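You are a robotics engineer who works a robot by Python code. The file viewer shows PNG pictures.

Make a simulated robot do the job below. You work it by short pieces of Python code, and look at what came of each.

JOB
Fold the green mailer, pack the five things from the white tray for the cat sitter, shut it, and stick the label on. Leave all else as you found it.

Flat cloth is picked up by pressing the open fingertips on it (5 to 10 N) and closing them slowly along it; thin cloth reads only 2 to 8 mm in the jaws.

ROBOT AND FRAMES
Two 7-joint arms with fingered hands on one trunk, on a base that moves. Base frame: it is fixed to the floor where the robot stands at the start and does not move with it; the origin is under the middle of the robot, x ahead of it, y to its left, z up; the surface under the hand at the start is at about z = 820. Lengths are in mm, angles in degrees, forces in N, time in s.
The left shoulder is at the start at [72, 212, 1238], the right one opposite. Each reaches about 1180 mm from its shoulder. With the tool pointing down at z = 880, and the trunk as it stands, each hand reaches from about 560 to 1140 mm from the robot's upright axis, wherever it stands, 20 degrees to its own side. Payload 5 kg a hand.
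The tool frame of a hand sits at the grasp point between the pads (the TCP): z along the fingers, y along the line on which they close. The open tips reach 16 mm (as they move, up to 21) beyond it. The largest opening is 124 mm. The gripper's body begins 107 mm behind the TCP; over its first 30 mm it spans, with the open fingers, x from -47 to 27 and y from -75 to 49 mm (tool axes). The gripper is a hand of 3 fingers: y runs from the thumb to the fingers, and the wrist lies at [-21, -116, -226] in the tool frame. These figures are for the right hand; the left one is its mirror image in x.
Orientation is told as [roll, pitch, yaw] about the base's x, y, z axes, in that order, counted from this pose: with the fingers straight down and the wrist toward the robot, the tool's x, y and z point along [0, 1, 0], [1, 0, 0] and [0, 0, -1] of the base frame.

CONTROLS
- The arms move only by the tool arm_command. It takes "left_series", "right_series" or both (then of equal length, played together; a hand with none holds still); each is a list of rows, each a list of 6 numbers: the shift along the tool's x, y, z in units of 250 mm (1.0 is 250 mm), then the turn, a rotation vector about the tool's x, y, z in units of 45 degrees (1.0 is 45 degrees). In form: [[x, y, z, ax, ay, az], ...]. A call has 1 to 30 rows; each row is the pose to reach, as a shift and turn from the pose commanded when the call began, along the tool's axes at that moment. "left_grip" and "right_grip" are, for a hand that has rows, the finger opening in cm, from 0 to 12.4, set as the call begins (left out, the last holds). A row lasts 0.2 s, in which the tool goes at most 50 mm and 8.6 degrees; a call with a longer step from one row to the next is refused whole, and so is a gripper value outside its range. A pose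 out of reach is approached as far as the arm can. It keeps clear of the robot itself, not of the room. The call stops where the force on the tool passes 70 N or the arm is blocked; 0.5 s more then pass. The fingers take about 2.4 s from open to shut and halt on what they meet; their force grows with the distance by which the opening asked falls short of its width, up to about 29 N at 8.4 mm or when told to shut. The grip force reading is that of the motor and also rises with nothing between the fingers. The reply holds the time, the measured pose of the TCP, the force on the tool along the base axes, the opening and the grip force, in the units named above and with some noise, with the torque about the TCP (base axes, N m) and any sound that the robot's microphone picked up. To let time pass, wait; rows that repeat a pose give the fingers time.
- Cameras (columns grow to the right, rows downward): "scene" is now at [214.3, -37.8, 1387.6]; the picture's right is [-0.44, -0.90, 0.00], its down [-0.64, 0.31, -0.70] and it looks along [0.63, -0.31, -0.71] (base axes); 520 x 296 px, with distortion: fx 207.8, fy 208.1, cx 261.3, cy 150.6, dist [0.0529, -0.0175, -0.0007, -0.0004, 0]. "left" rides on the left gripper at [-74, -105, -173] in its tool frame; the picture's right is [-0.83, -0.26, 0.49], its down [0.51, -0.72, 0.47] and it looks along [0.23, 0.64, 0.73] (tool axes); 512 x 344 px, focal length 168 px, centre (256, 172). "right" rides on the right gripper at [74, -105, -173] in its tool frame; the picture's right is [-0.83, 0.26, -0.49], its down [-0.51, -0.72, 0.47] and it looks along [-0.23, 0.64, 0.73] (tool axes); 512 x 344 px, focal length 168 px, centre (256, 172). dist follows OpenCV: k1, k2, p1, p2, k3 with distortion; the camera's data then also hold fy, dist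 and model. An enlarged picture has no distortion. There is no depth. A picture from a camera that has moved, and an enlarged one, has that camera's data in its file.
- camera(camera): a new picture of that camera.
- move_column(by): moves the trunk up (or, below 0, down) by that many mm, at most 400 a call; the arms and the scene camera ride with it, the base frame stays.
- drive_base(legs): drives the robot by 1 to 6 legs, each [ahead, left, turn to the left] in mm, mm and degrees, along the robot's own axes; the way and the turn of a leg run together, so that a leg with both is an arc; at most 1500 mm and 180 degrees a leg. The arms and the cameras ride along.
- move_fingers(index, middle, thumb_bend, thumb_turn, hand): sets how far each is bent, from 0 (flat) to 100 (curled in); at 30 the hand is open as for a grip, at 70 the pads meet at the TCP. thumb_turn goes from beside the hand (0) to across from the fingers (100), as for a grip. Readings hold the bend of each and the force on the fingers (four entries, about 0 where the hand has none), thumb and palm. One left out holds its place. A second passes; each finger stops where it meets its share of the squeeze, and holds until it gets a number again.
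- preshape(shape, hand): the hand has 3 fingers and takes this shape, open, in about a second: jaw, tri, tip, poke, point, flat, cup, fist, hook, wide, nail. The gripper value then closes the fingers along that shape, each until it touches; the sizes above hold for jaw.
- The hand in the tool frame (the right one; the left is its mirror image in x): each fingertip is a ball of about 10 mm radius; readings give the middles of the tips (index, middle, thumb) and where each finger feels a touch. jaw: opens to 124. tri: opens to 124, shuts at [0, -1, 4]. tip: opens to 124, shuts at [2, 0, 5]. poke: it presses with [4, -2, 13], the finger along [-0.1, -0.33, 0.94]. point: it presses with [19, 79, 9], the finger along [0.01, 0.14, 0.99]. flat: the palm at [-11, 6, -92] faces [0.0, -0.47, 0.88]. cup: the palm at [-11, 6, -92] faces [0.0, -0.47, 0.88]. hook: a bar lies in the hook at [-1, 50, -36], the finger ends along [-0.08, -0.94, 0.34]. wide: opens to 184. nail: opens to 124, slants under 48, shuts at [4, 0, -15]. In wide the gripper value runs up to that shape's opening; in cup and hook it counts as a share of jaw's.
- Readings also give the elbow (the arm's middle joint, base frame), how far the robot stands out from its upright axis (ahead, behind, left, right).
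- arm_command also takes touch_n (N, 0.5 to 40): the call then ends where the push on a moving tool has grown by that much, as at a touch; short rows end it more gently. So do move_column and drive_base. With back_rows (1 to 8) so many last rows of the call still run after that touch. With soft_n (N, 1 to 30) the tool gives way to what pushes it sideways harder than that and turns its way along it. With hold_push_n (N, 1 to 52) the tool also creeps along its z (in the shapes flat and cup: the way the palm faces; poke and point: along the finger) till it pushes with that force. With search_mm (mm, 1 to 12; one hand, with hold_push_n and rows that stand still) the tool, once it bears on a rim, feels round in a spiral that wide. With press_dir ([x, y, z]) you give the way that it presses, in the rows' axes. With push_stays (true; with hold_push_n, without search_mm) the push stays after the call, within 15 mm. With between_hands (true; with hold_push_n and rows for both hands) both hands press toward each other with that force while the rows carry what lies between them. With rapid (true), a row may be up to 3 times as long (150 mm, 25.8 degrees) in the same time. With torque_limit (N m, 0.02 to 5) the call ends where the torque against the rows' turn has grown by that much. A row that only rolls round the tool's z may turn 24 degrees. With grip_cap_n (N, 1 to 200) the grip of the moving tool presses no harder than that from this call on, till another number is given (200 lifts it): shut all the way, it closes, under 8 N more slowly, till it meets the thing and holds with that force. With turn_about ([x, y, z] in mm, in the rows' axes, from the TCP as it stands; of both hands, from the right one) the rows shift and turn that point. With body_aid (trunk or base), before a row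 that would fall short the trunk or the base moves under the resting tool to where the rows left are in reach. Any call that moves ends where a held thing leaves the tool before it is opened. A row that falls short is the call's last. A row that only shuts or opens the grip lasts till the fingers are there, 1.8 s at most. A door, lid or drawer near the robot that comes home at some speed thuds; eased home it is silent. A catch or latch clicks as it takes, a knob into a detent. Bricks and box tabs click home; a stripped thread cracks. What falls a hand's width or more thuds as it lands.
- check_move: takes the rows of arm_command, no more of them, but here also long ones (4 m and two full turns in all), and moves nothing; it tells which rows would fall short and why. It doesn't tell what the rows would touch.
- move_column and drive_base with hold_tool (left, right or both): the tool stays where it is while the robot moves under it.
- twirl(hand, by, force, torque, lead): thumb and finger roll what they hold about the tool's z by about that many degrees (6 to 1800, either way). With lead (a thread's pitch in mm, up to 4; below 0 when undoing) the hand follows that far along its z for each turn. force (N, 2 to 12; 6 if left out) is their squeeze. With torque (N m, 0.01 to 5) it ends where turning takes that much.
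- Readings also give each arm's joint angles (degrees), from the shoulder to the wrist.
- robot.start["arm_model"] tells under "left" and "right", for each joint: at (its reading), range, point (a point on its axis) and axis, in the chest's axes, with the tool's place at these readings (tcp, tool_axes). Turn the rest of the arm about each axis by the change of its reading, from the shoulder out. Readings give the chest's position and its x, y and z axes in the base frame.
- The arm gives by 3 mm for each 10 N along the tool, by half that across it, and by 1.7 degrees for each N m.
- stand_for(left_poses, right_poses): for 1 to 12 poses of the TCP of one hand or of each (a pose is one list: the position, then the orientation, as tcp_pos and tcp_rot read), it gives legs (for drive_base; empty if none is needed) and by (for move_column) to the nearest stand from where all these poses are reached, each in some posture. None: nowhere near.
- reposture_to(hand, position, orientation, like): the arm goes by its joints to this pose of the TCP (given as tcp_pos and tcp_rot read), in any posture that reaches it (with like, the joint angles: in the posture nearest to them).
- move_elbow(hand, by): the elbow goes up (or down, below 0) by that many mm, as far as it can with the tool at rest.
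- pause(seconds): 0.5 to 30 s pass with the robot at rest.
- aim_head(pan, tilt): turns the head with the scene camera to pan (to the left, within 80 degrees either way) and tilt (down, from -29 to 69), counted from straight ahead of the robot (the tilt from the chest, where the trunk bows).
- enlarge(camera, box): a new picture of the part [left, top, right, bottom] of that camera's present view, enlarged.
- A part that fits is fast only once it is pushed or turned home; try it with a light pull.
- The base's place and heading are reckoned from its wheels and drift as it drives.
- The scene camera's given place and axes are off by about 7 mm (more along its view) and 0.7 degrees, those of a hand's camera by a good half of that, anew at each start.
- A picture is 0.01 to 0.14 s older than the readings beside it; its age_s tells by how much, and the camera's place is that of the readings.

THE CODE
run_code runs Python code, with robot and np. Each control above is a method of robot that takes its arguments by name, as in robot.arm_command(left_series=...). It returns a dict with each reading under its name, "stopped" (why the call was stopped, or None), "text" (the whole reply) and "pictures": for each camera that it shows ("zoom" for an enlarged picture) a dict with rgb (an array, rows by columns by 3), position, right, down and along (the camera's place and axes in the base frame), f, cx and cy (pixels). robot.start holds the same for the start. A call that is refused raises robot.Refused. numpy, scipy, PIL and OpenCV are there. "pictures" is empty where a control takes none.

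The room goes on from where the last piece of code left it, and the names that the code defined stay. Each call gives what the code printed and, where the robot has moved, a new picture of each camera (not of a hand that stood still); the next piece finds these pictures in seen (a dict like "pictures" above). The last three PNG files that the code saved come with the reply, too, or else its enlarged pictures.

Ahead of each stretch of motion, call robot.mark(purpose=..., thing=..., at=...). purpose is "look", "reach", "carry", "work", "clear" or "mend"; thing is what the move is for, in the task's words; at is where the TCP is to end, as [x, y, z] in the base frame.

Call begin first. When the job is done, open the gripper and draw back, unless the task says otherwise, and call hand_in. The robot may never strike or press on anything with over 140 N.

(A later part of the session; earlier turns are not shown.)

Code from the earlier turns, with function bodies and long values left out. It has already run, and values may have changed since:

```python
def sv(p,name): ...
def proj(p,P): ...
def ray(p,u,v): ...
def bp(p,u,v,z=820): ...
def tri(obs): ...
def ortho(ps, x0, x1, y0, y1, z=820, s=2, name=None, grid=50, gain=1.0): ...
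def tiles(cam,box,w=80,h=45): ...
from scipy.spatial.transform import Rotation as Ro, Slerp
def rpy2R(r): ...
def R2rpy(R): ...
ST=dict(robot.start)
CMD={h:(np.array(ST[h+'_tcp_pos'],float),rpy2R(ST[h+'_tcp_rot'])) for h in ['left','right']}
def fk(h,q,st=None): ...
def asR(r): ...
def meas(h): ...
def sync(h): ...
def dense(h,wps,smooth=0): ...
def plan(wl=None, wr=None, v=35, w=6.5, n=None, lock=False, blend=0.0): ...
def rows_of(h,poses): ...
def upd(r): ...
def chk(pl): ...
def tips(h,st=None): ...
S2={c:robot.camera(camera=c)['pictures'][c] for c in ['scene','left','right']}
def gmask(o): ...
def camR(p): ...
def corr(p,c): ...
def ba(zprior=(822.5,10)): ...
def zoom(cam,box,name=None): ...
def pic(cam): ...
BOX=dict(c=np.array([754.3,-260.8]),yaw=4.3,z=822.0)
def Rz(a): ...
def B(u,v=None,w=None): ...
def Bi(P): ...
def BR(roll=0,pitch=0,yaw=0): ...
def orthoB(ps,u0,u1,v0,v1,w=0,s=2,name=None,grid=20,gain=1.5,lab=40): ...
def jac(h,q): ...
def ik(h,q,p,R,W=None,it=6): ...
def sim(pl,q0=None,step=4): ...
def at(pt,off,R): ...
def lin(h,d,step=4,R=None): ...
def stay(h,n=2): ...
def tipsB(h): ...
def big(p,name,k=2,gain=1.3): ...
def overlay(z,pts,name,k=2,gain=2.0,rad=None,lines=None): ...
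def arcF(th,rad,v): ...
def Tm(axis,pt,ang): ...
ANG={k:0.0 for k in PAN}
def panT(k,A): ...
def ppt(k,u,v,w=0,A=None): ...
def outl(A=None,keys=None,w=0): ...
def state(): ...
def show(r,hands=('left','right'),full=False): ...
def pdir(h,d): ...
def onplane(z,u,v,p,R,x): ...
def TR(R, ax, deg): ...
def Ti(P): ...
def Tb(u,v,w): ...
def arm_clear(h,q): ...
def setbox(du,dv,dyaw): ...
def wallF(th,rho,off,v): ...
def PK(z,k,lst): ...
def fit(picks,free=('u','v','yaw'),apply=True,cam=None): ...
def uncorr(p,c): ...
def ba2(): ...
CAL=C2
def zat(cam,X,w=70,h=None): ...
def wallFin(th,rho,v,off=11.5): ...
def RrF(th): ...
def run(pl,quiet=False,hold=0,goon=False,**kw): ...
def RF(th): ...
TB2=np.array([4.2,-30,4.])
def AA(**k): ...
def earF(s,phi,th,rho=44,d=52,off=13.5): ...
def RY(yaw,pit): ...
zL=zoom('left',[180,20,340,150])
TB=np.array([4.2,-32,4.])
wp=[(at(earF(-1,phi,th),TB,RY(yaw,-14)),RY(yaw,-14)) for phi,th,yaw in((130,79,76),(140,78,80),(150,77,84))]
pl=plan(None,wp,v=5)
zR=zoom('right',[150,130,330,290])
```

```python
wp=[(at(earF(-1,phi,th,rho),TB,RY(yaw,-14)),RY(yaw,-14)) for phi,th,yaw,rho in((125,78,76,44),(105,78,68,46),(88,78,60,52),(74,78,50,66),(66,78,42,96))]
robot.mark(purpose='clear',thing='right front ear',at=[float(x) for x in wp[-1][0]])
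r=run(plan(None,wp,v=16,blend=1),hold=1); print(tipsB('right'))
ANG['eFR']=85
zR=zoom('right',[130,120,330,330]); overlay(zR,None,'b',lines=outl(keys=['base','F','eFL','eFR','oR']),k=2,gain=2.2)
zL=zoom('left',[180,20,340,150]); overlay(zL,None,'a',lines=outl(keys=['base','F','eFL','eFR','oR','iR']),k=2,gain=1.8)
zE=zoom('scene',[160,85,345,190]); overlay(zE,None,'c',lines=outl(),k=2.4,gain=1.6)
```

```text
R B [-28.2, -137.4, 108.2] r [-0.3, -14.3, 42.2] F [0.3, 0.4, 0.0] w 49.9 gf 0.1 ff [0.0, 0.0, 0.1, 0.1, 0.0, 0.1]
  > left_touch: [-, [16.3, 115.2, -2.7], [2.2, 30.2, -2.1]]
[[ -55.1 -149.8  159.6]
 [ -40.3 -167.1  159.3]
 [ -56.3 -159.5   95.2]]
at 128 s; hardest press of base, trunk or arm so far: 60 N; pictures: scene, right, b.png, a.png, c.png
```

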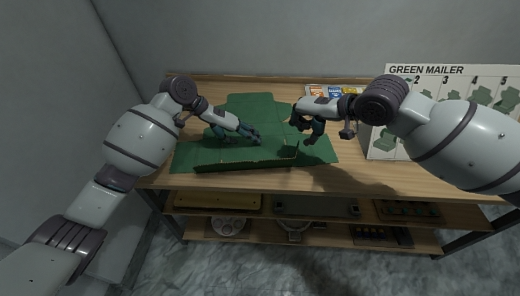

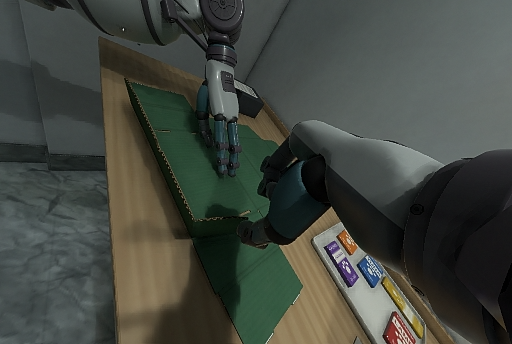

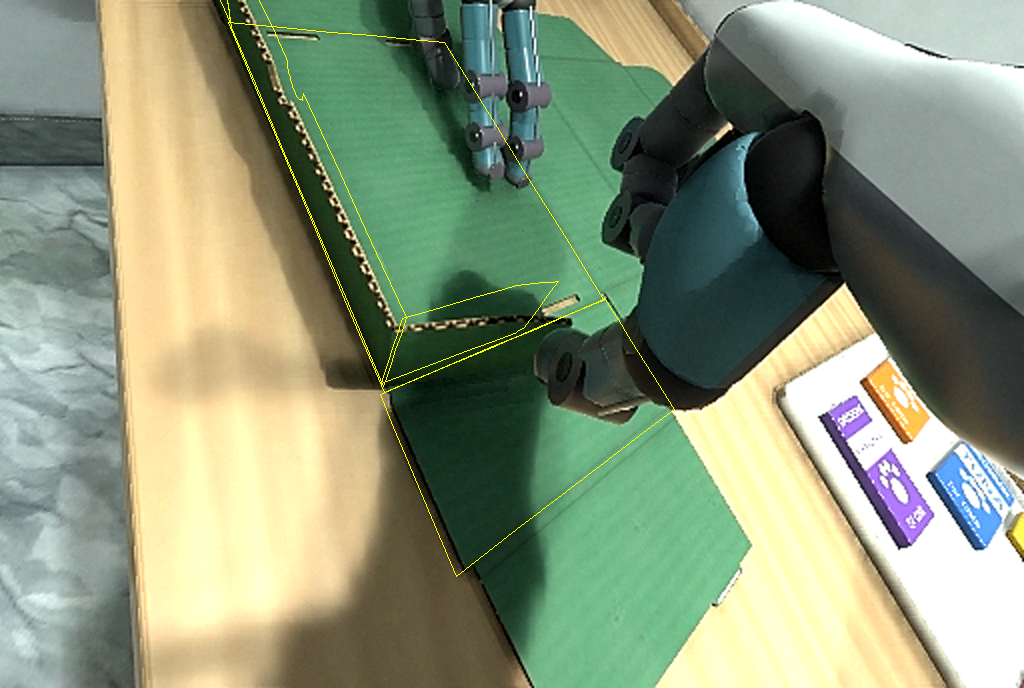

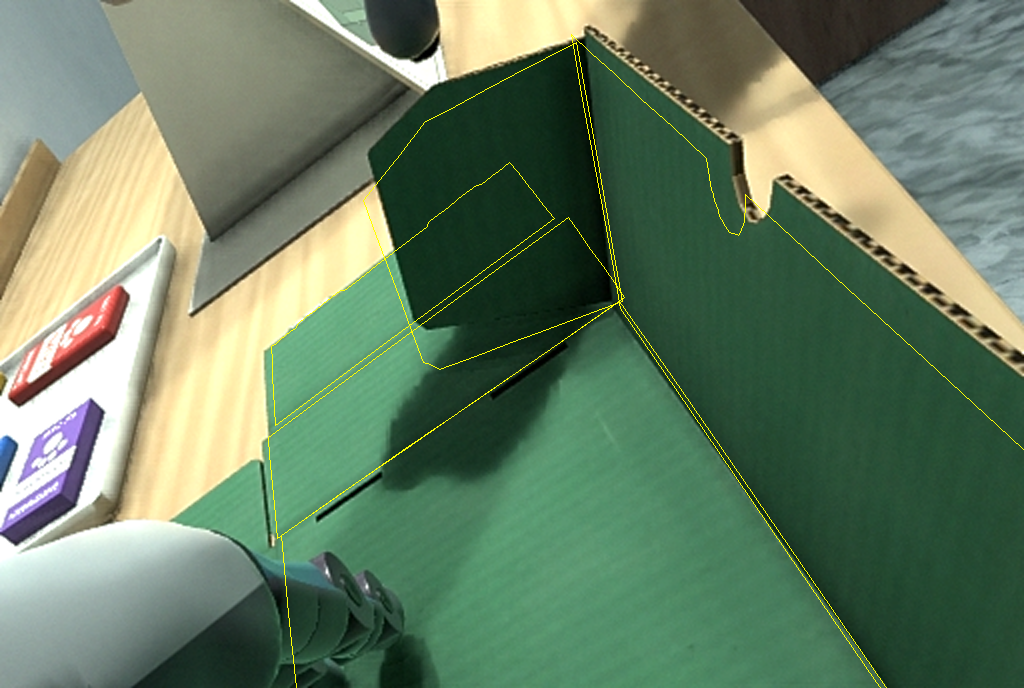

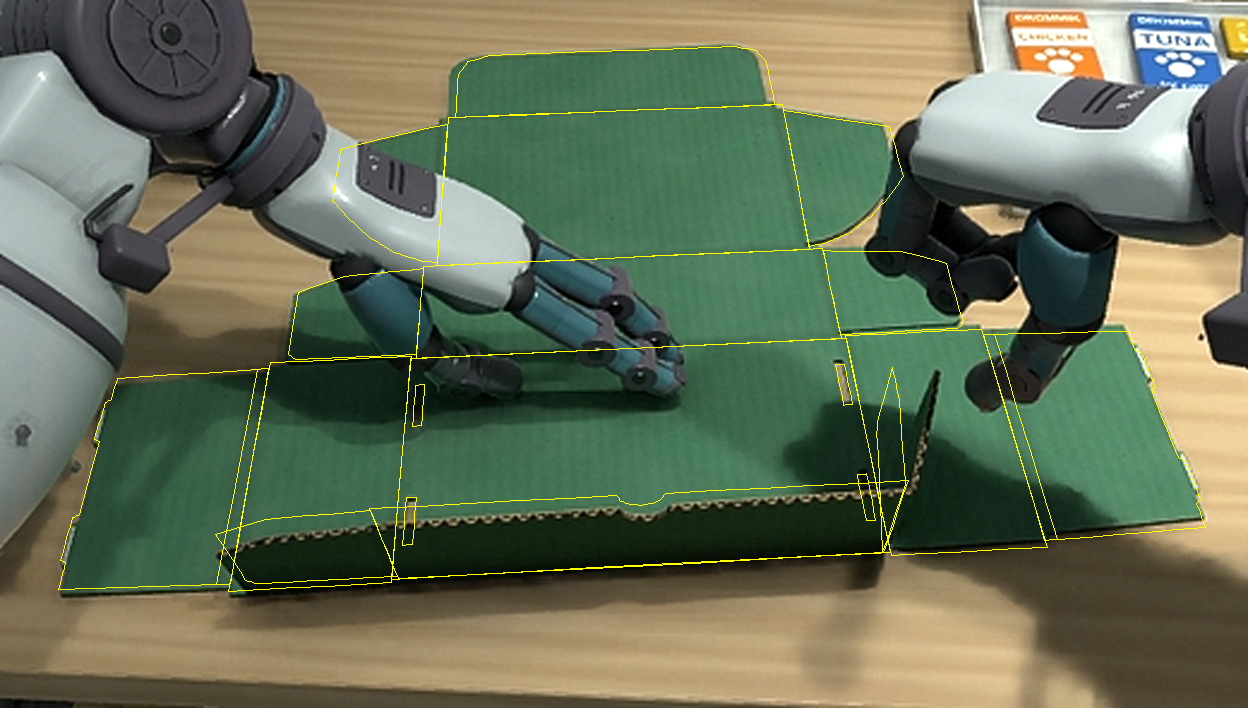

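```python
pk=PK(zE,2.4,[(60,591,'iL',-72,286.5),(115,380,'iL',72,286.5),(1125,326,'iR',72,-286.5),(1202,518,'iR',-72,-286.5),(778,102,'lid',306,-113),(334,150,'fL',276,182),(884,124,'fR',276,-182),(936,372,'eFR',-137.5,-193.5),(909,489,'F',-155.5,-121),(219,552,'eFL',-137.5,193.5)])
pk+=PK(zL,2,[(369,151,'eFR',-137.5,-193.5),(425,328,'eFR',-79.5,-189),(586,34,'F',-155.5,-121),(733,143,'F',-155.5,-10.8),(777,182,'F',-155.5,10.8),(265,351,'iR',72,-286.5)])
pk+=PK(zR,2,[(568,321,'eFR',-137.5,-193.5),(393,326,'F',-155.5,-121),(750,545,'iR',72,-286.5)])
_=fit(pk,('u','v','yaw','F','eFR'))
```

```text
fit {'u': np.float64(1.8), 'v': np.float64(0.3), 'yaw': np.float64(0.6), 'F': np.float64(71.1), 'eFR': np.float64(69.3)} res mm [0.6, 0.5, 1.0, 1.3, 1.3, 1.0, 0.3, 0.2, 1.5, 2.4, 0.6, 1.9, 1.2, 1.2, 0.2, 1.5, 1.8, 0.3, 4.0] 
box in table frame [-44.4  -7.7   0. ] 7.4
at 128 s; hardest press of base, trunk or arm so far: 60 N; pictures: none, as the robot has not moved
```

```python
Rp=BR(0,-15,0)
pp=wallF(75,58,0,-38); pre=pp+Rp@np.array([0,0,-56])
robot.mark(purpose='reach',thing='front wall of the mailer',at=[float(x) for x in pp])
pl=plan(None,[(B(-70,-85,122),RY(18,-15)),(pre,Rp)],v=14,w=4.5,blend=1); sim(pl)
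r=run(pl,right_grip=4.4,hold=1); print(ST['right_fingertips'])
r=run(plan(None,[(pp,Rp)],v=16)); print(tipsB('right'))
zL=zoom('left',[180,10,380,160]); overlay(zL,None,'a',lines=outl(keys=['base','F','eFL','eFR']),k=2,gain=1.8)
```

```text
right n 10 q [ 70.  32. -59. 134.  10. -95.  61.] elbow [-389. -501.  121.] wrist [-311. -102.  297.] {'table': 141, 'wall': 687, 'card': 243} err 0.0
R B [-103.5, -39.4, 104.2] r [-0.0, -15.7, 0.2] F [0.7, 0.0, -0.4] w 43.7 gf 0.1 ff [0.0, 0.1, 0.0, 0.0, 0.0, 0.0]
  > left_touch: [-, [16.0, 115.2, -2.6], [2.2, 29.7, -2.3]]
[[8.9, 31.8, 4.3], [-16.1, 31.8, 5.0], [-0.5, -33.8, 3.6]]
!! off right 6.5 0.6
R B [-89.4, -37.9, 49.1] r [-0.0, -15.6, 0.2] F [-0.5, 0.2, -0.2] w 43.7 gf 0.0 ff [0.0, 0.0, 0.0, 0.1, 0.1, 0.0]
  > left_touch: [-, [16.0, 115.4, -2.9], [1.4, 29.8, -2.3]]
[[ -57.6  -28.9   53.5]
 [ -57.4  -53.9   52.8]
 [-121.   -38.5   36.5]]
at 131 s; hardest press of base, trunk or arm so far: 60 N; pictures: scene, right, a.png
```

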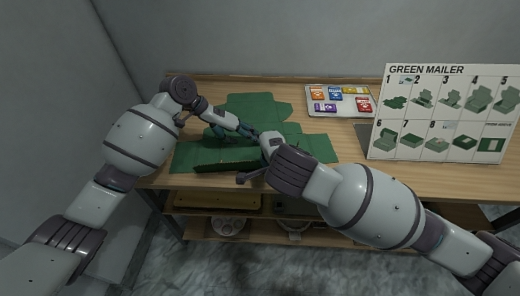

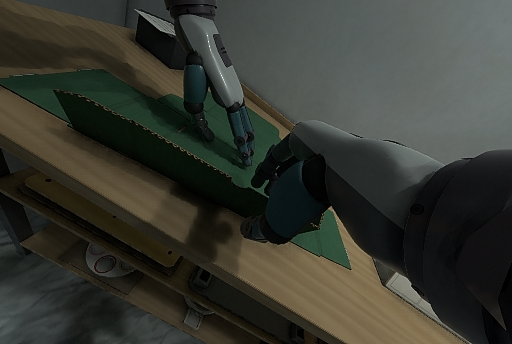

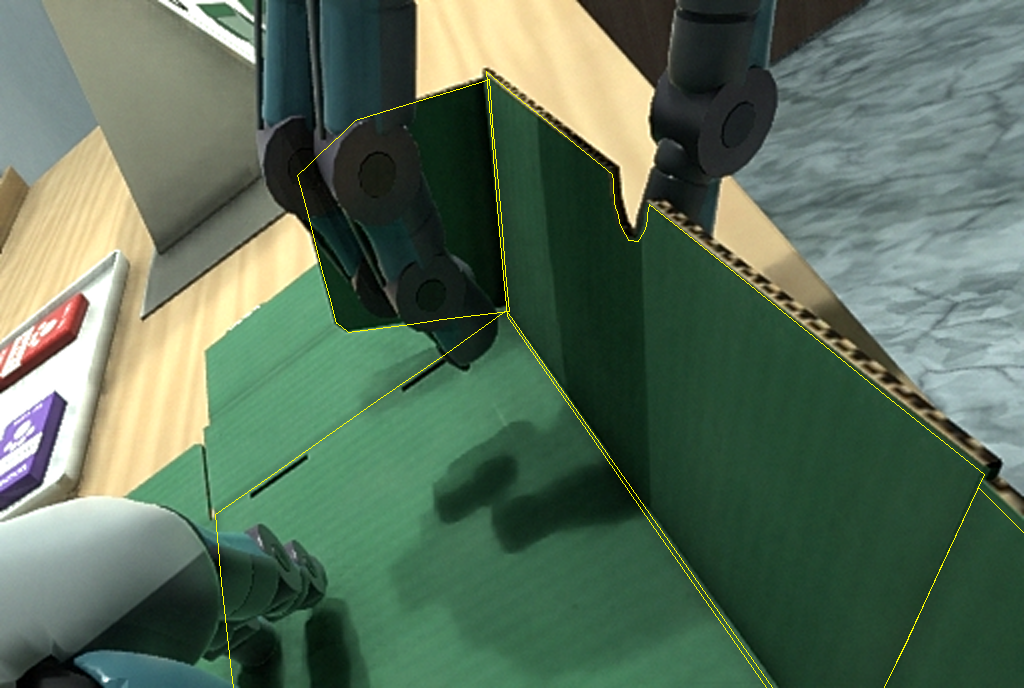

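```python
_run3=run
def run(pl,**kw):
    r=_run3(pl,**kw)
    for h in pl:
        if np.linalg.norm(r[h+'_wrist_force'])<2.5: sync(h)
    return r
robot.mark(purpose='work',thing='lift the left side of the mailer',at=[float(x) for x in CMD['right'][0]+[0,-15,20]])
r=run(stay('right',1),right_grip=0,hold=2,grip_cap_n=22); print(ST['right_fingertips'])
sync('left'); pL,RL=CMD['left']; bl=Bi(pL)
LT=np.array([-13.8,110.4,-21.5])
RL2=TR(BR(0,0,-84),'x',2)
wl=[(B(bl+[0,3,20]),RL),(at(B(85,80,62),LT,RL2),RL2),(at(B(150,185,58),LT,RL2),RL2),(at(B(163,208,40),LT,RL2),RL2)]
pl=plan(wl,None,v=28,blend=1); sim(pl)
r=run(pl,goon=True); print(tipsB('left'))
def rotB(pose,axis,pt,deg,shift=(0,0,0)):
    ax=Rz(BOX['yaw'])@np.array(axis,float); Q=Ro.from_rotvec(ax*np.radians(deg)).as_matrix(); c=B(pt)
    return (c+Q@(pose[0]-c)+Rz(BOX['yaw'])@np.array(shift,float),Q@pose[1])
sync('right'); P_pinch=CMD['right']
wr=[rotB(P_pinch,(1,0,0),(0,-124,-2),g,(0,0,g/15*2)) for g in (5,10,15)]
r=run(plan(None,wr,v=8,w=3),hold=1)
zE=zoom('scene',[160,85,345,190]); overlay(zE,None,'c',lines=outl(),k=2.4,gain=1.6)
zR=zoom('right',[40,20,330,240]); overlay(zR,tips('left'),'b',k=2,gain=2.2)
```

```text
R B [-90.0, -40.4, 49.2] r [0.1, -15.6, 0.1] F [1.4, -1.5, -0.3] w 0.0 gf 22.1 ff [14.5, 4.2, 0.1, 0.1, 18.4, 0.1]
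  > left_touch: [-, [16.2, 115.1, -1.7], [1.9, 29.8, -2.1]]
  > right_touch: [[10.6, -0.1, 5.2], [-14.2, 0.1, 2.7], [1.5, -2.9, 2.8]]
[[10.6, 6.7, 4.9], [-14.9, 6.6, 4.2], [1.0, -10.8, 3.4]]
left n 11 q [ 75.  35. -21.  62.  74. -94. -72.] elbow [-362.  415.  177.] wrist [ 74. 441. 252.] {'table': 77, 'wall': 136, 'card': 565} err 0.0
STOPPED: stopped in row 3 (left hand): the held thing left the tool; the commanded pose is now the measured one
L B [42.5, 111.0, 10.0] r [0.2, 1.9, -85.9] F [-0.6, -0.2, -0.1] w 74.4 gf 0.0 ff [0.0, 0.0, 0.1, 0.0, 0.0, 0.0]
  > right_touch: [[11.0, -0.5, 5.6], [-15.2, -0.4, 2.7], [1.4, -3.1, 3.6]]
L B [165.1, 319.0, 22.5] r [-0.1, 2.0, -84.1] F [-0.1, 0.0, -1.3] w 74.4 gf 0.1 ff [0.0, 0.0, 0.0, 0.0, 0.0, 0.0]
  > right_touch: [[11.1, 0.1, 5.4], [-15.0, 0.1, 3.0], [1.1, -3.8, 3.5]]
[[162.8 207.1  40.2]
 [191.7 205.   29.5]
 [170.9 296.5  34.8]]
R B [-90.0, -54.3, 72.5] r [15.2, -15.1, -4.0] F [-0.2, -0.9, 0.1] w 0.3 gf 21.4 ff [12.3, 8.8, 0.0, 0.0, 20.9, 0.0]
  > right_touch: [[9.9, -1.1, 4.0], [-15.6, 0.6, 3.2], [1.2, -4.4, 3.1]]
at 139 s; hardest press of base, trunk or arm so far: 60 N; pictures: scene, right, left, c.png, b.png
```

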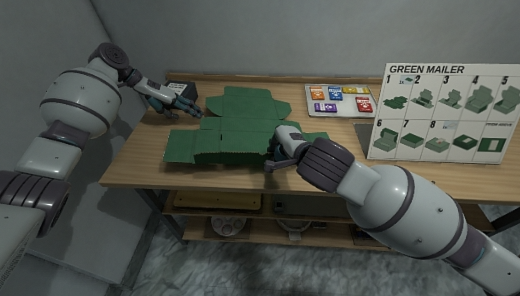

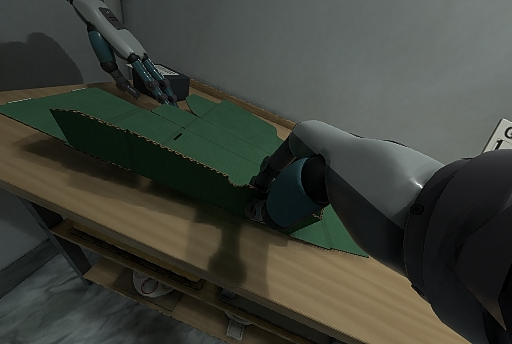

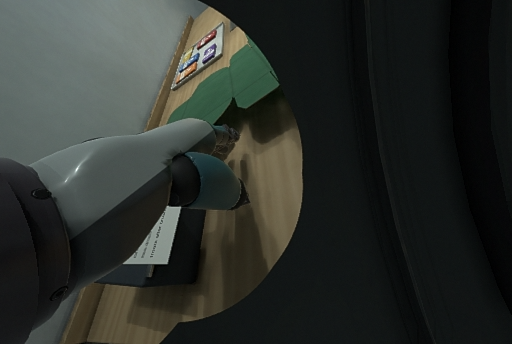

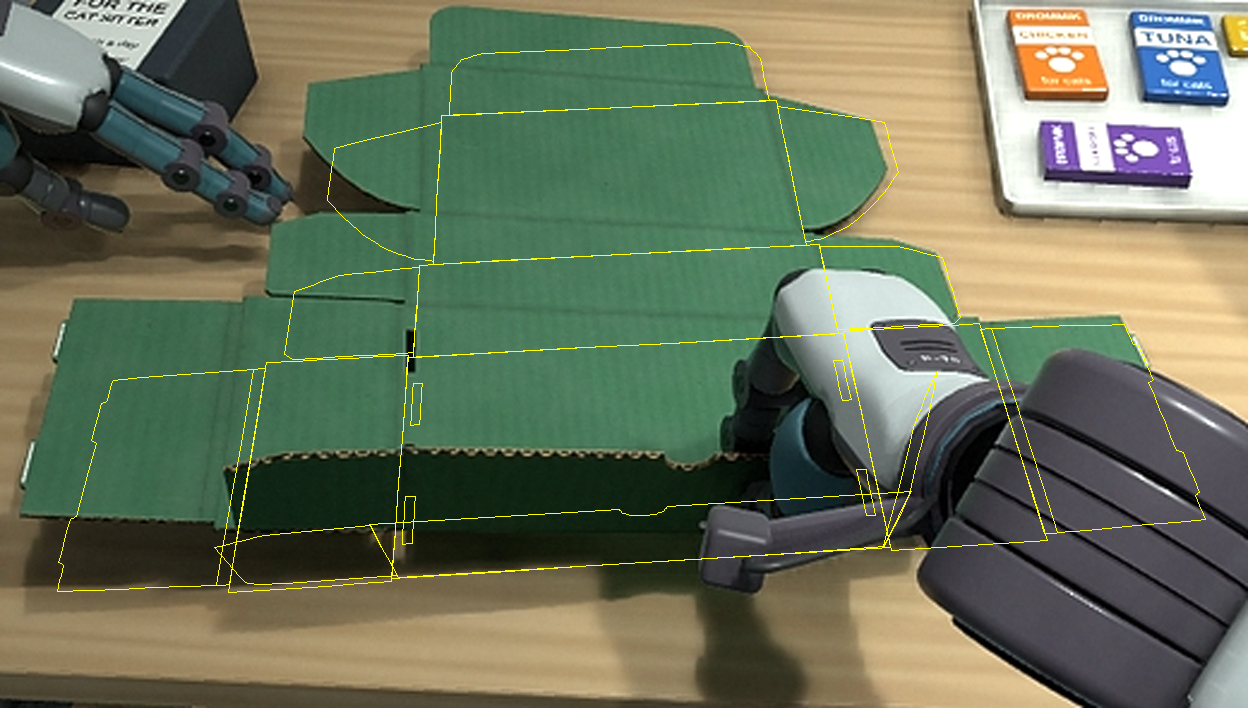

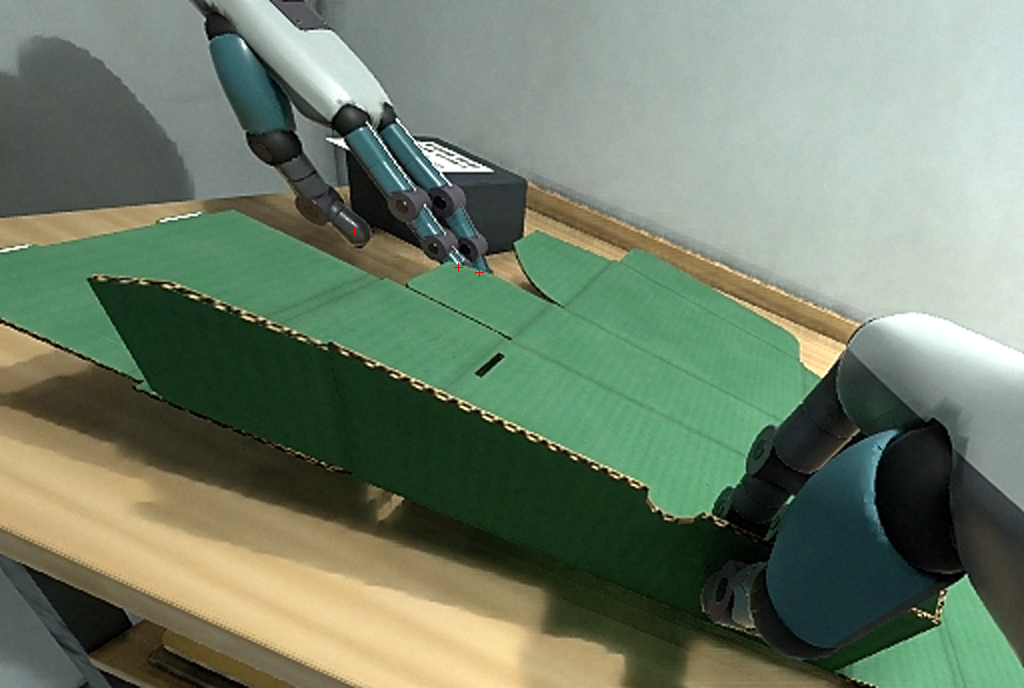

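```python
pk=PK(zE,2.4,[(21,514,'iL',-72,286.5),(75,298,'iL',72,286.5),(1120,317,'iR',72,-286.5),(767,94,'lid',306,-113),(308,84,'fL',276,182),(872,119,'fR',276,-182),(270,224,'eBL',137.5,193.5),(421,66,'lid',306,113),(410,331,'base',56,117.5),(411,371,'base',25,117.5),(225,468,'eFL',-137.5,193.5),(665,453,'F',-155.5,10.8),(419,211,'Bk',155.5,117)])
pk+=PK(zR,2,[(233,210,'iL',72,286.5),(535,231,'fL',276,182),(633,251,'lid',306,113),(90,279,'eFL',-137.5,193.5),(644,484,'F',-155.5,10.8),(499,354,'base',56,117.5),(480,377,'base',25,117.5),(560,304,'Bk',155.5,117)])
x=fit(pk,('u','v','w','yaw','roll','pitch','F','oL','oR','Bk','fR'),apply=False)
print(Bi(tri([(zE,(419-1.2)/2.4,(211-1.2)/2.4),(zR,559/2,303/2)])[0]))
```

```text
fit {'u': np.float64(-5.1), 'v': np.float64(-4.6), 'w': np.float64(30.7), 'yaw': np.float64(2.3), 'roll': np.float64(9.2), 'pitch': np.float64(0.5), 'F': np.float64(74.6), 'oL': np.float64(-0.1), 'oR': np.float64(5.5), 'Bk': np.float64(0.2), 'fR': np.float64(1.7)} res mm [2.3, 1.1, 0.5, 4.2, 0.6, 0.4, 1.6, 1.4, 0.7, 1.2, 0.8, 1.4, 2.9, 1.1, 4.5, 19.2, 2.9, 2.5, 2.4, 1.6, 0.3] 
[141.43321728 114.43920306  51.27848265]
at 139 s; hardest press of base, trunk or arm so far: 60 N; pictures: none, as the robot has not moved
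```

```python
RL3=TR(BR(0,0,-88),'x',2)
wl=[(at(B(158,196,26),LT,RL2),RL2),(at(B(153,140,24),LT,RL3),RL3),(at(B(151,82,24),LT,RL3),RL3)]
pl=plan(wl,None,v=14,blend=1); sim(pl)
robot.mark(purpose='reach',thing='back wall of the mailer',at=[float(x) for x in wl[-1][0]])
r=run(pl,hold=1); print(tipsB('left')); show(r,('right',))
zE=zoom('scene',[160,70,345,180]); overlay(zE,tips('left'),'c',k=2.4,gain=1.6)
zR=zoom('right',[100,30,260,160]); overlay(zR,tips('left'),'b',k=2,gain=2.2)
```

```text
left n 10 q [ 75.  28. -25.  65.  71. -91. -67.] elbow [-340.  360.  156.] wrist [ 94. 315. 236.] {'table': 104, 'wall': 142, 'card': 650} err 0.1
L B [160.3, 193.9, 6.1] r [0.1, 2.2, -88.0] F [-0.6, 1.1, -0.2] w 79.8 gf 0.4 ff [0.7, 0.1, 0.0, 0.1, 0.0, 0.0]
  > left_touch: [[-15.4, 58.7, -94.6], -, -]
  > right_touch: [[7.3, 1.0, 3.8], [-14.4, -2.6, 2.8], [-0.7, -2.8, 2.9]]
[[156.4  76.6  29.3]
 [178.7  78.6  12.3]
 [164.6 171.   18.3]]
R B [-89.9, -53.9, 72.9] r [15.9, -15.2, -4.2] F [0.3, 0.0, -0.1] w 0.6 gf 21.7 ff [15.0, 3.3, 0.1, 0.0, 18.5, 0.1]
  > left_touch: [[-15.4, 58.7, -94.6], -, -]
  > right_touch: [[7.3, 1.0, 3.8], [-14.4, -2.6, 2.8], [-0.7, -2.8, 2.9]]
at 142 s; hardest press of base, trunk or arm so far: 60 N; pictures: scene, left, c.png, b.png
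```

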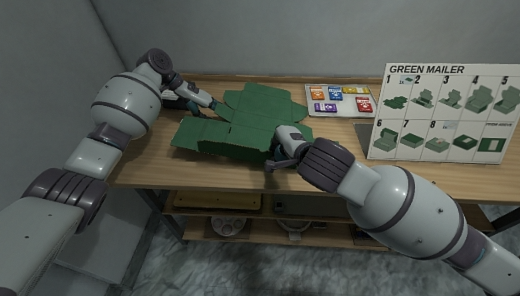

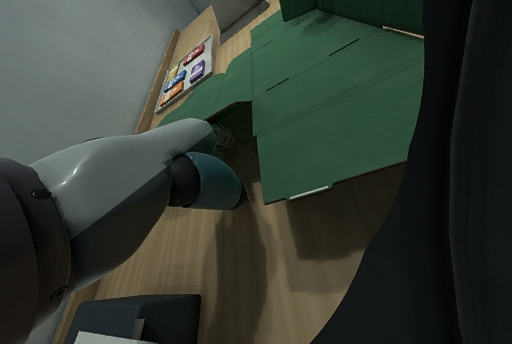

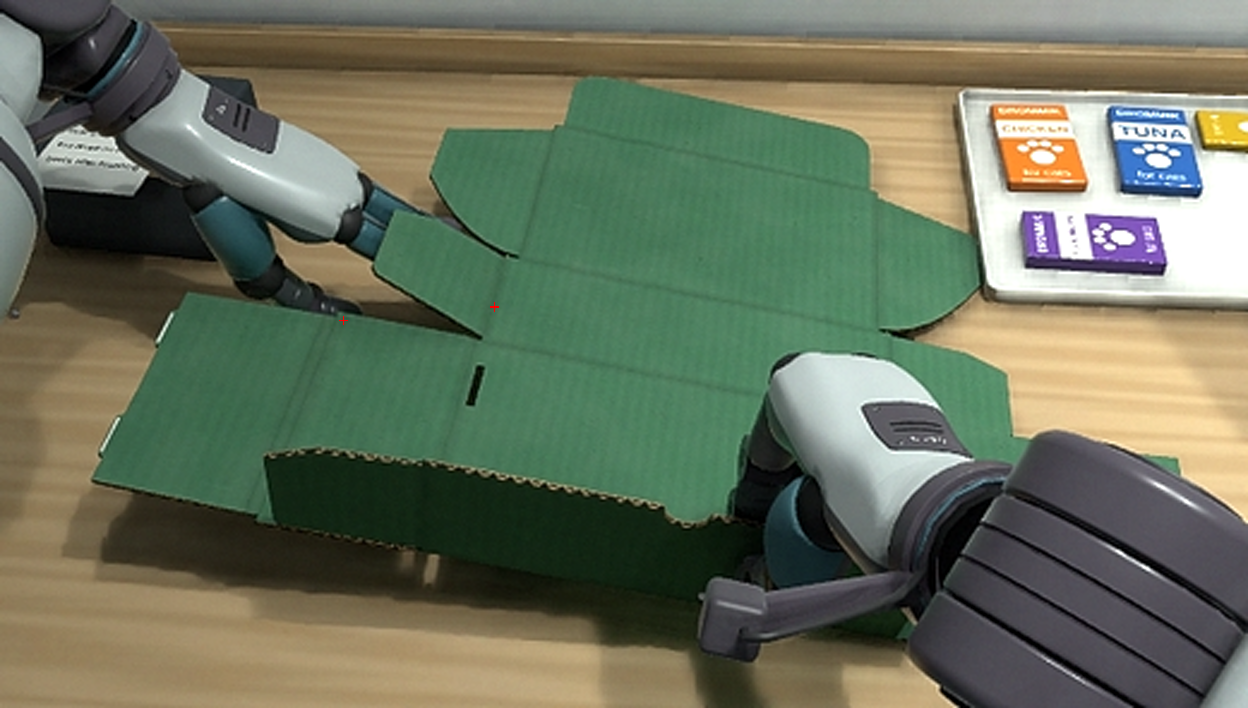

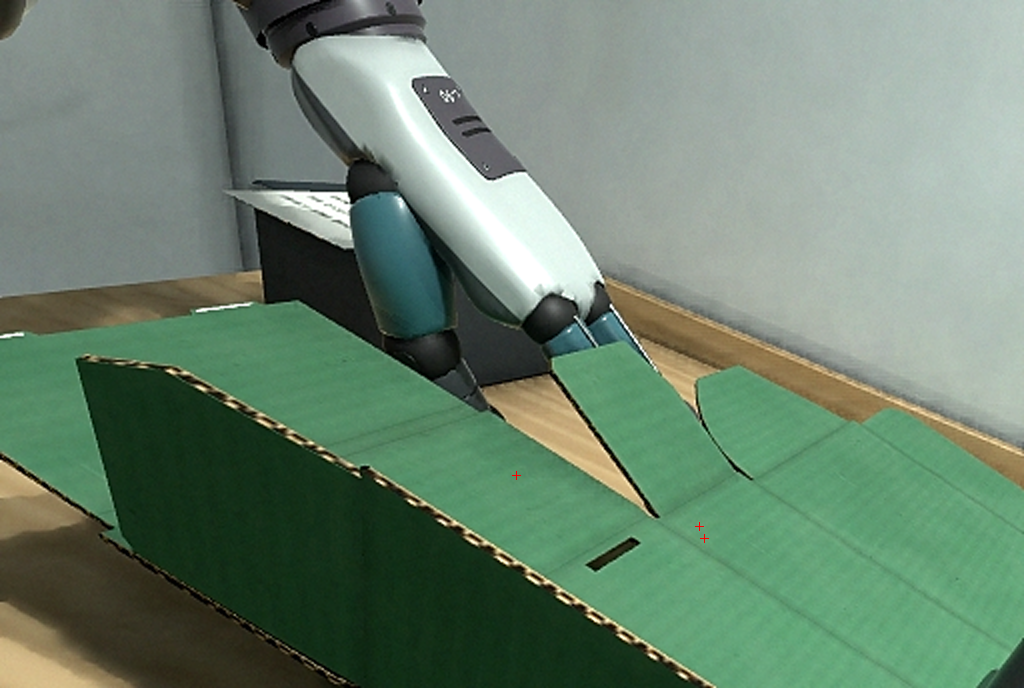

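```python
pk=PK(zE,2.4,[(92,480,'iL',-72,286.5),(187,293,'iL',72,286.5),(1177,459,'iR',72,-286.5),(876,192,'lid',306,-113),(445,129,'fL',276,182),(980,238,'fR',276,-182),(556,125,'lid',306,113),(480,366,'base',56,117.5),(471,405,'base',25,117.5),(265,458,'eFL',-137.5,193.5),(665,508,'F',-155.5,10.8),(517,257,'Bk',155.5,117),(397,211,'eBL',137.5,193.5),(1006,373,'eBR',137.5,-193.5)])
pk+=PK(zR,2,[(298,301,'iL',72,286.5),(737,366,'fL',276,182),(78,360,'eFL',-137.5,193.5),(637,540,'base',56,117.5),(590,568,'base',25,117.5),(750,477,'Bk',155.5,117),(627,342,'eBL',137.5,193.5),(552,360,'eBL',85,193.5)])
FR=('u','v','w','yaw','roll','pitch','F','oL','oR','Bk','fR','eBL')
x=fit(pk,FR,apply=False); d=dict(zip(FR,x))
T=Rz(d['yaw'])@Ro.from_euler('xy',[d['roll'],d['pitch']],degrees=True).as_matrix(); c=np.array([d['u'],d['v'],d['w']])
print('L tips in blank frame',((tipsB('left')-c)@T).round(0))
print('tray corner',Ti(bp(zE,987/2.4,297/2.4,825)), Ti(bp(corr(S2['left'],CAL['left']),322,133,825)))
```

```text
fit {'u': np.float64(1.1), 'v': np.float64(-24.5), 'w': np.float64(32.6), 'yaw': np.float64(-9.8), 'roll': np.float64(10.1), 'pitch': np.float64(-1.2), 'F': np.float64(80.5), 'oL': np.float64(-0.5), 'oR': np.float64(5.7), 'Bk': np.float64(-2.0), 'fR': np.float64(-0.7), 'eBL': np.float64(26.5)} res mm [0.9, 1.2, 0.2, 0.9, 1.6, 3.8, 0.3, 1.1, 0.2, 0.8, 0.7, 2.3, 1.4, 0.3, 0.4, 1.7, 0.6, 0.4, 0.6, 2.2, 1.5, 0.7] 
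L tips in blank frame [[136. 123. -28.]
 [157. 126. -46.]
 [128. 214. -55.]]
tray corner [ 158.36347294 -222.71175131    3.        ] [ 155.43140508 -225.45092842    3.        ]
at 142 s; hardest press of base, trunk or arm so far: 60 N; pictures: none, as the robot has not moved
```

```python
sync('right'); P1=CMD['right']; pc=Bi(P1[0])
wr=[rotB(rotB(P1,(1,0,0),(0,-124,8),g,(0,0,g*0.8)),(0,0,1),pc,y) for g,y in ((5,0),(9,2),(11,6))]
robot.mark(purpose='mend',thing='lift the left side of the mailer',at=[float(x) for x in wr[-1][0]])
pl=plan(None,wr,v=8,w=2.5); sim(pl)
r=run(pl,hold=1); show(r,('left',))
zE=zoom('scene',[160,70,345,180]); overlay(zE,tips('left'),'c',k=2.4,gain=1.6)
zR=zoom('right',[40,10,280,200]); overlay(zR,tips('left'),'b',k=2,gain=2.2)
```

```text
right n 6 q [ 58.  45. -47. 130.  26. -60.  67.] elbow [-482. -592.  125.] wrist [-268. -225.  251.] {'table': 150, 'wall': 758, 'card': 291} err 0.2
R B [-88.6, -68.4, 92.7] r [27.1, -13.8, -1.0] F [-0.1, -1.0, -0.4] w 0.2 gf 22.3 ff [15.5, 3.9, 0.0, 0.0, 19.3, 0.0]
  > right_touch: [[9.3, 1.5, 5.0], [-15.2, -1.4, 3.1], [0.0, -3.1, 3.6]]
L B [160.4, 193.9, 6.4] r [0.0, 2.2, -88.0] F [-0.1, 0.1, 0.5] w 67.4 gf 0.5 ff [0.0, 0.3, 0.0, 0.0, 0.0, 0.4]
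  > right_touch: [[9.3, 1.5, 5.0], [-15.2, -1.4, 3.1], [0.0, -3.1, 3.6]]
at 144 s; hardest press of base, trunk or arm so far: 60 N; pictures: scene, right, c.png, b.png
```

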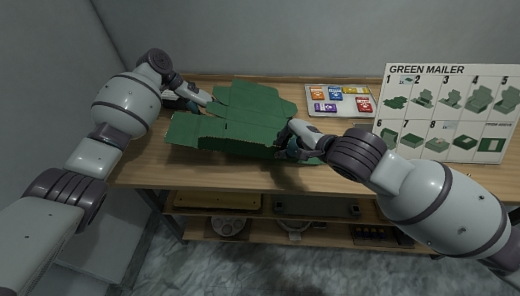

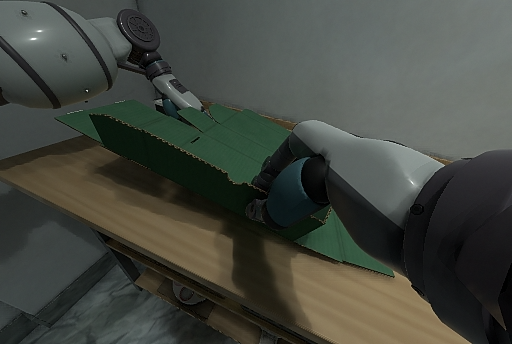

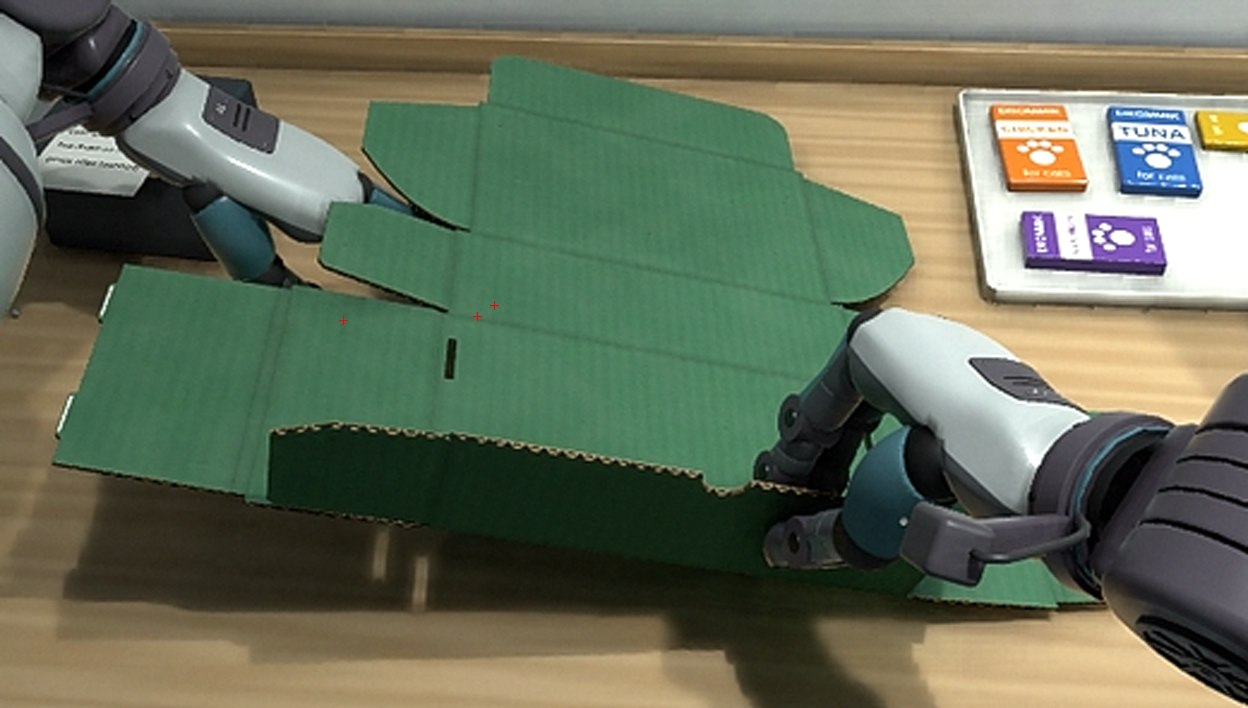

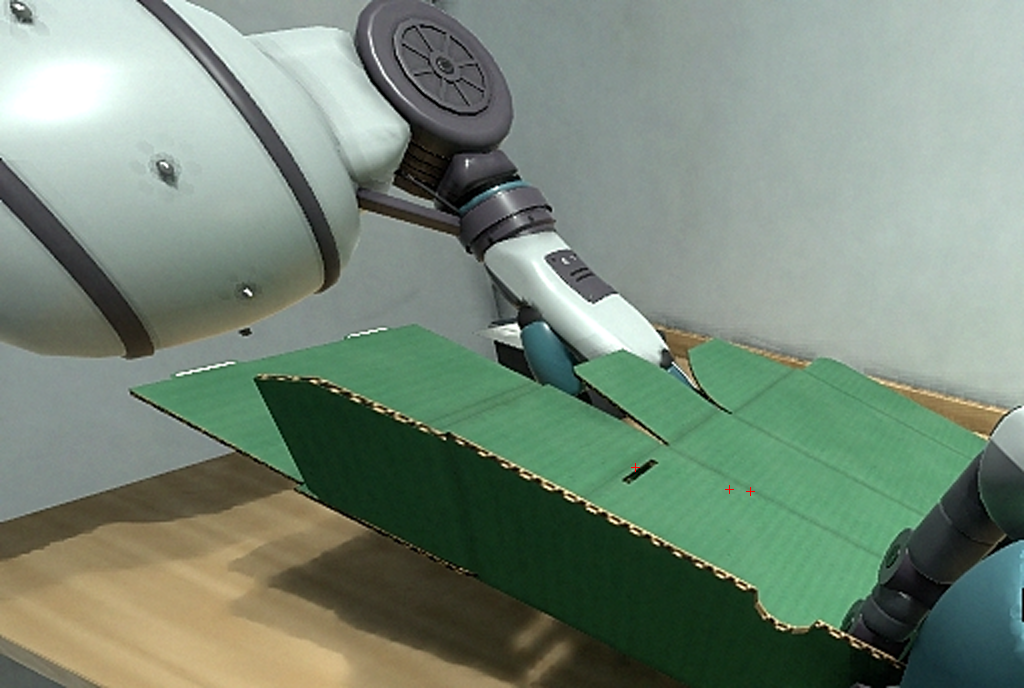

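```python
pk=PK(zE,2.4,[(54,463,'iL',-72,286.5),(125,265,'iL',72,286.5),(803,175,'lid',306,-113),(370,102,'fL',276,182),(901,215,'fR',276,-182),(479,103,'lid',306,113),(452,339,'base',56,117.5),(449,379,'base',25,117.5),(270,435,'eFL',-137.5,193.5),(702,473,'F',-155.5,10.8),(469,230,'Bk',155.5,117),(331,205,'eBL',137.5,193.5),(1056,606,'oR',-79,-203),(833,302,'Bk',155.5,-117)])
pk+=PK(zR,2,[(415,325,'iL',72,286.5),(131,390,'iL',-72,286.5),(716,339,'fL',276,182),(256,379,'eFL',-137.5,193.5),(654,461,'base',56,117.5),(626,482,'base',25,117.5),(730,411,'Bk',155.5,117),(622,350,'eBL',137.5,193.5),(576,366,'eBL',85,193.5)])
x=fit(pk,FR,apply=False); d=dict(zip(FR,x))
T=Rz(d['yaw'])@Ro.from_euler('xy',[d['roll'],d['pitch']],degrees=True).as_matrix(); c=np.array([d['u'],d['v'],d['w']])
print('L tips in blank frame',((tipsB('left')-c)@T).round(0), tipsB('left'),ST['left_fingertips'])
print('corners',[(T@np.array(q)+c).round(0).tolist() for q in([-77,-124,0],[77,-124,0],[-77,124,0],[77,124,0],[155,117,0])])
```

```text
fit {'u': np.float64(0.9), 'v': np.float64(-20.1), 'w': np.float64(56.8), 'yaw': np.float64(-1.3), 'roll': np.float64(15.5), 'pitch': np.float64(0.6), 'F': np.float64(75.7), 'oL': np.float64(-0.5), 'oR': np.float64(4.6), 'Bk': np.float64(-1.6), 'fR': np.float64(-0.0), 'eBL': np.float64(11.2)} res mm [1.7, 0.6, 2.8, 1.2, 0.9, 0.7, 0.8, 0.2, 0.2, 2.4, 3.9, 0.5, 0.6, 2.8, 2.0, 0.8, 1.6, 1.9, 2.1, 1.6, 1.8, 1.0, 0.6] 
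L tips in blank frame [[157.  99. -63.]
 [177.  88. -69.]
 [160. 178. -88.]] [[159.7  88.2  20.6]
 [180.1  78.9  12.1]
 [164.7 171.1  18.6]] [[-4.4, 105.0, -18.2], [15.7, 115.4, -10.1], [3.5, 22.5, -13.1]]
corners [[-79.0, -138.0, 24.0], [75.0, -141.0, 23.0], [-73.0, 101.0, 91.0], [81.0, 98.0, 89.0], [159.0, 89.0, 87.0]]
at 144 s; hardest press of base, trunk or arm so far: 60 N; pictures: none, as the robot has not moved
```

```python
sync('right'); sync('left'); P1=CMD['right']; pc=Bi(P1[0])
wr=[rotB(P1,(1,0,0),pc,-g,(0,dv,dw)) for g,dv,dw in ((4,6,-12),(10,15,-27))]
RL4=TR(BR(0,0,-89),'x',-4)
LT=np.array([-6,107,-19.5])
wl=[(at(B(158,82,29),LT,RL4),RL4),(at(B(156,78,32),LT,RL4),RL4)]
robot.mark(purpose='carry',thing='set the mailer down on the left fingers',at=[float(x) for x in wr[-1][0]])
pl=plan(wl,wr,v=7,w=2.5,lock=True); sim(pl)
r=run(pl,hold=1); print(tipsB('left'))
zE=zoom('scene',[160,70,345,180]); overlay(zE,tips('left'),'c',k=2.4,gain=1.6)
zR=zoom('right',[40,10,280,200]); overlay(zR,tips('left'),'b',k=2,gain=2.2)
```

```text
left n 6 q [ 74.  27. -22.  64.  75. -91. -70.] elbow [-343.  355.  148.] wrist [ 93. 328. 222.] {'table': 93, 'wall': 219, 'card': 655} err 0.2
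right n 6 q [ 61.  41. -52. 130.  20. -69.  64.] elbow [-456. -565.  115.] wrist [-273. -182.  242.] {'table': 146, 'wall': 766, 'card': 283} err 0.2
L B [160.2, 183.4, 4.5] r [-0.2, -4.2, -89.1] F [-0.1, 0.6, -0.6] w 67.4 gf 0.2 ff [0.0, 0.4, 0.0, 0.1, 0.1, 0.7]
R B [-87.6, -54.2, 66.4] r [16.8, -13.8, 1.6] F [0.3, -1.2, -0.1] w 0.2 gf 22.0 ff [16.2, 3.5, 0.0, 0.0, 19.7, 0.0]
  > left_touch: [-, [15.8, 75.0, -82.7], -]
  > right_touch: [[4.4, 0.2, 5.4], [-13.8, -2.2, 3.9], [-1.7, -3.8, 3.4]]
[[157.5  79.9  30.4]
 [174.3  68.8  22.7]
 [164.  162.   19.2]]
at 146 s; hardest press of base, trunk or arm so far: 60 N; pictures: scene, right, left, c.png, b.png
```

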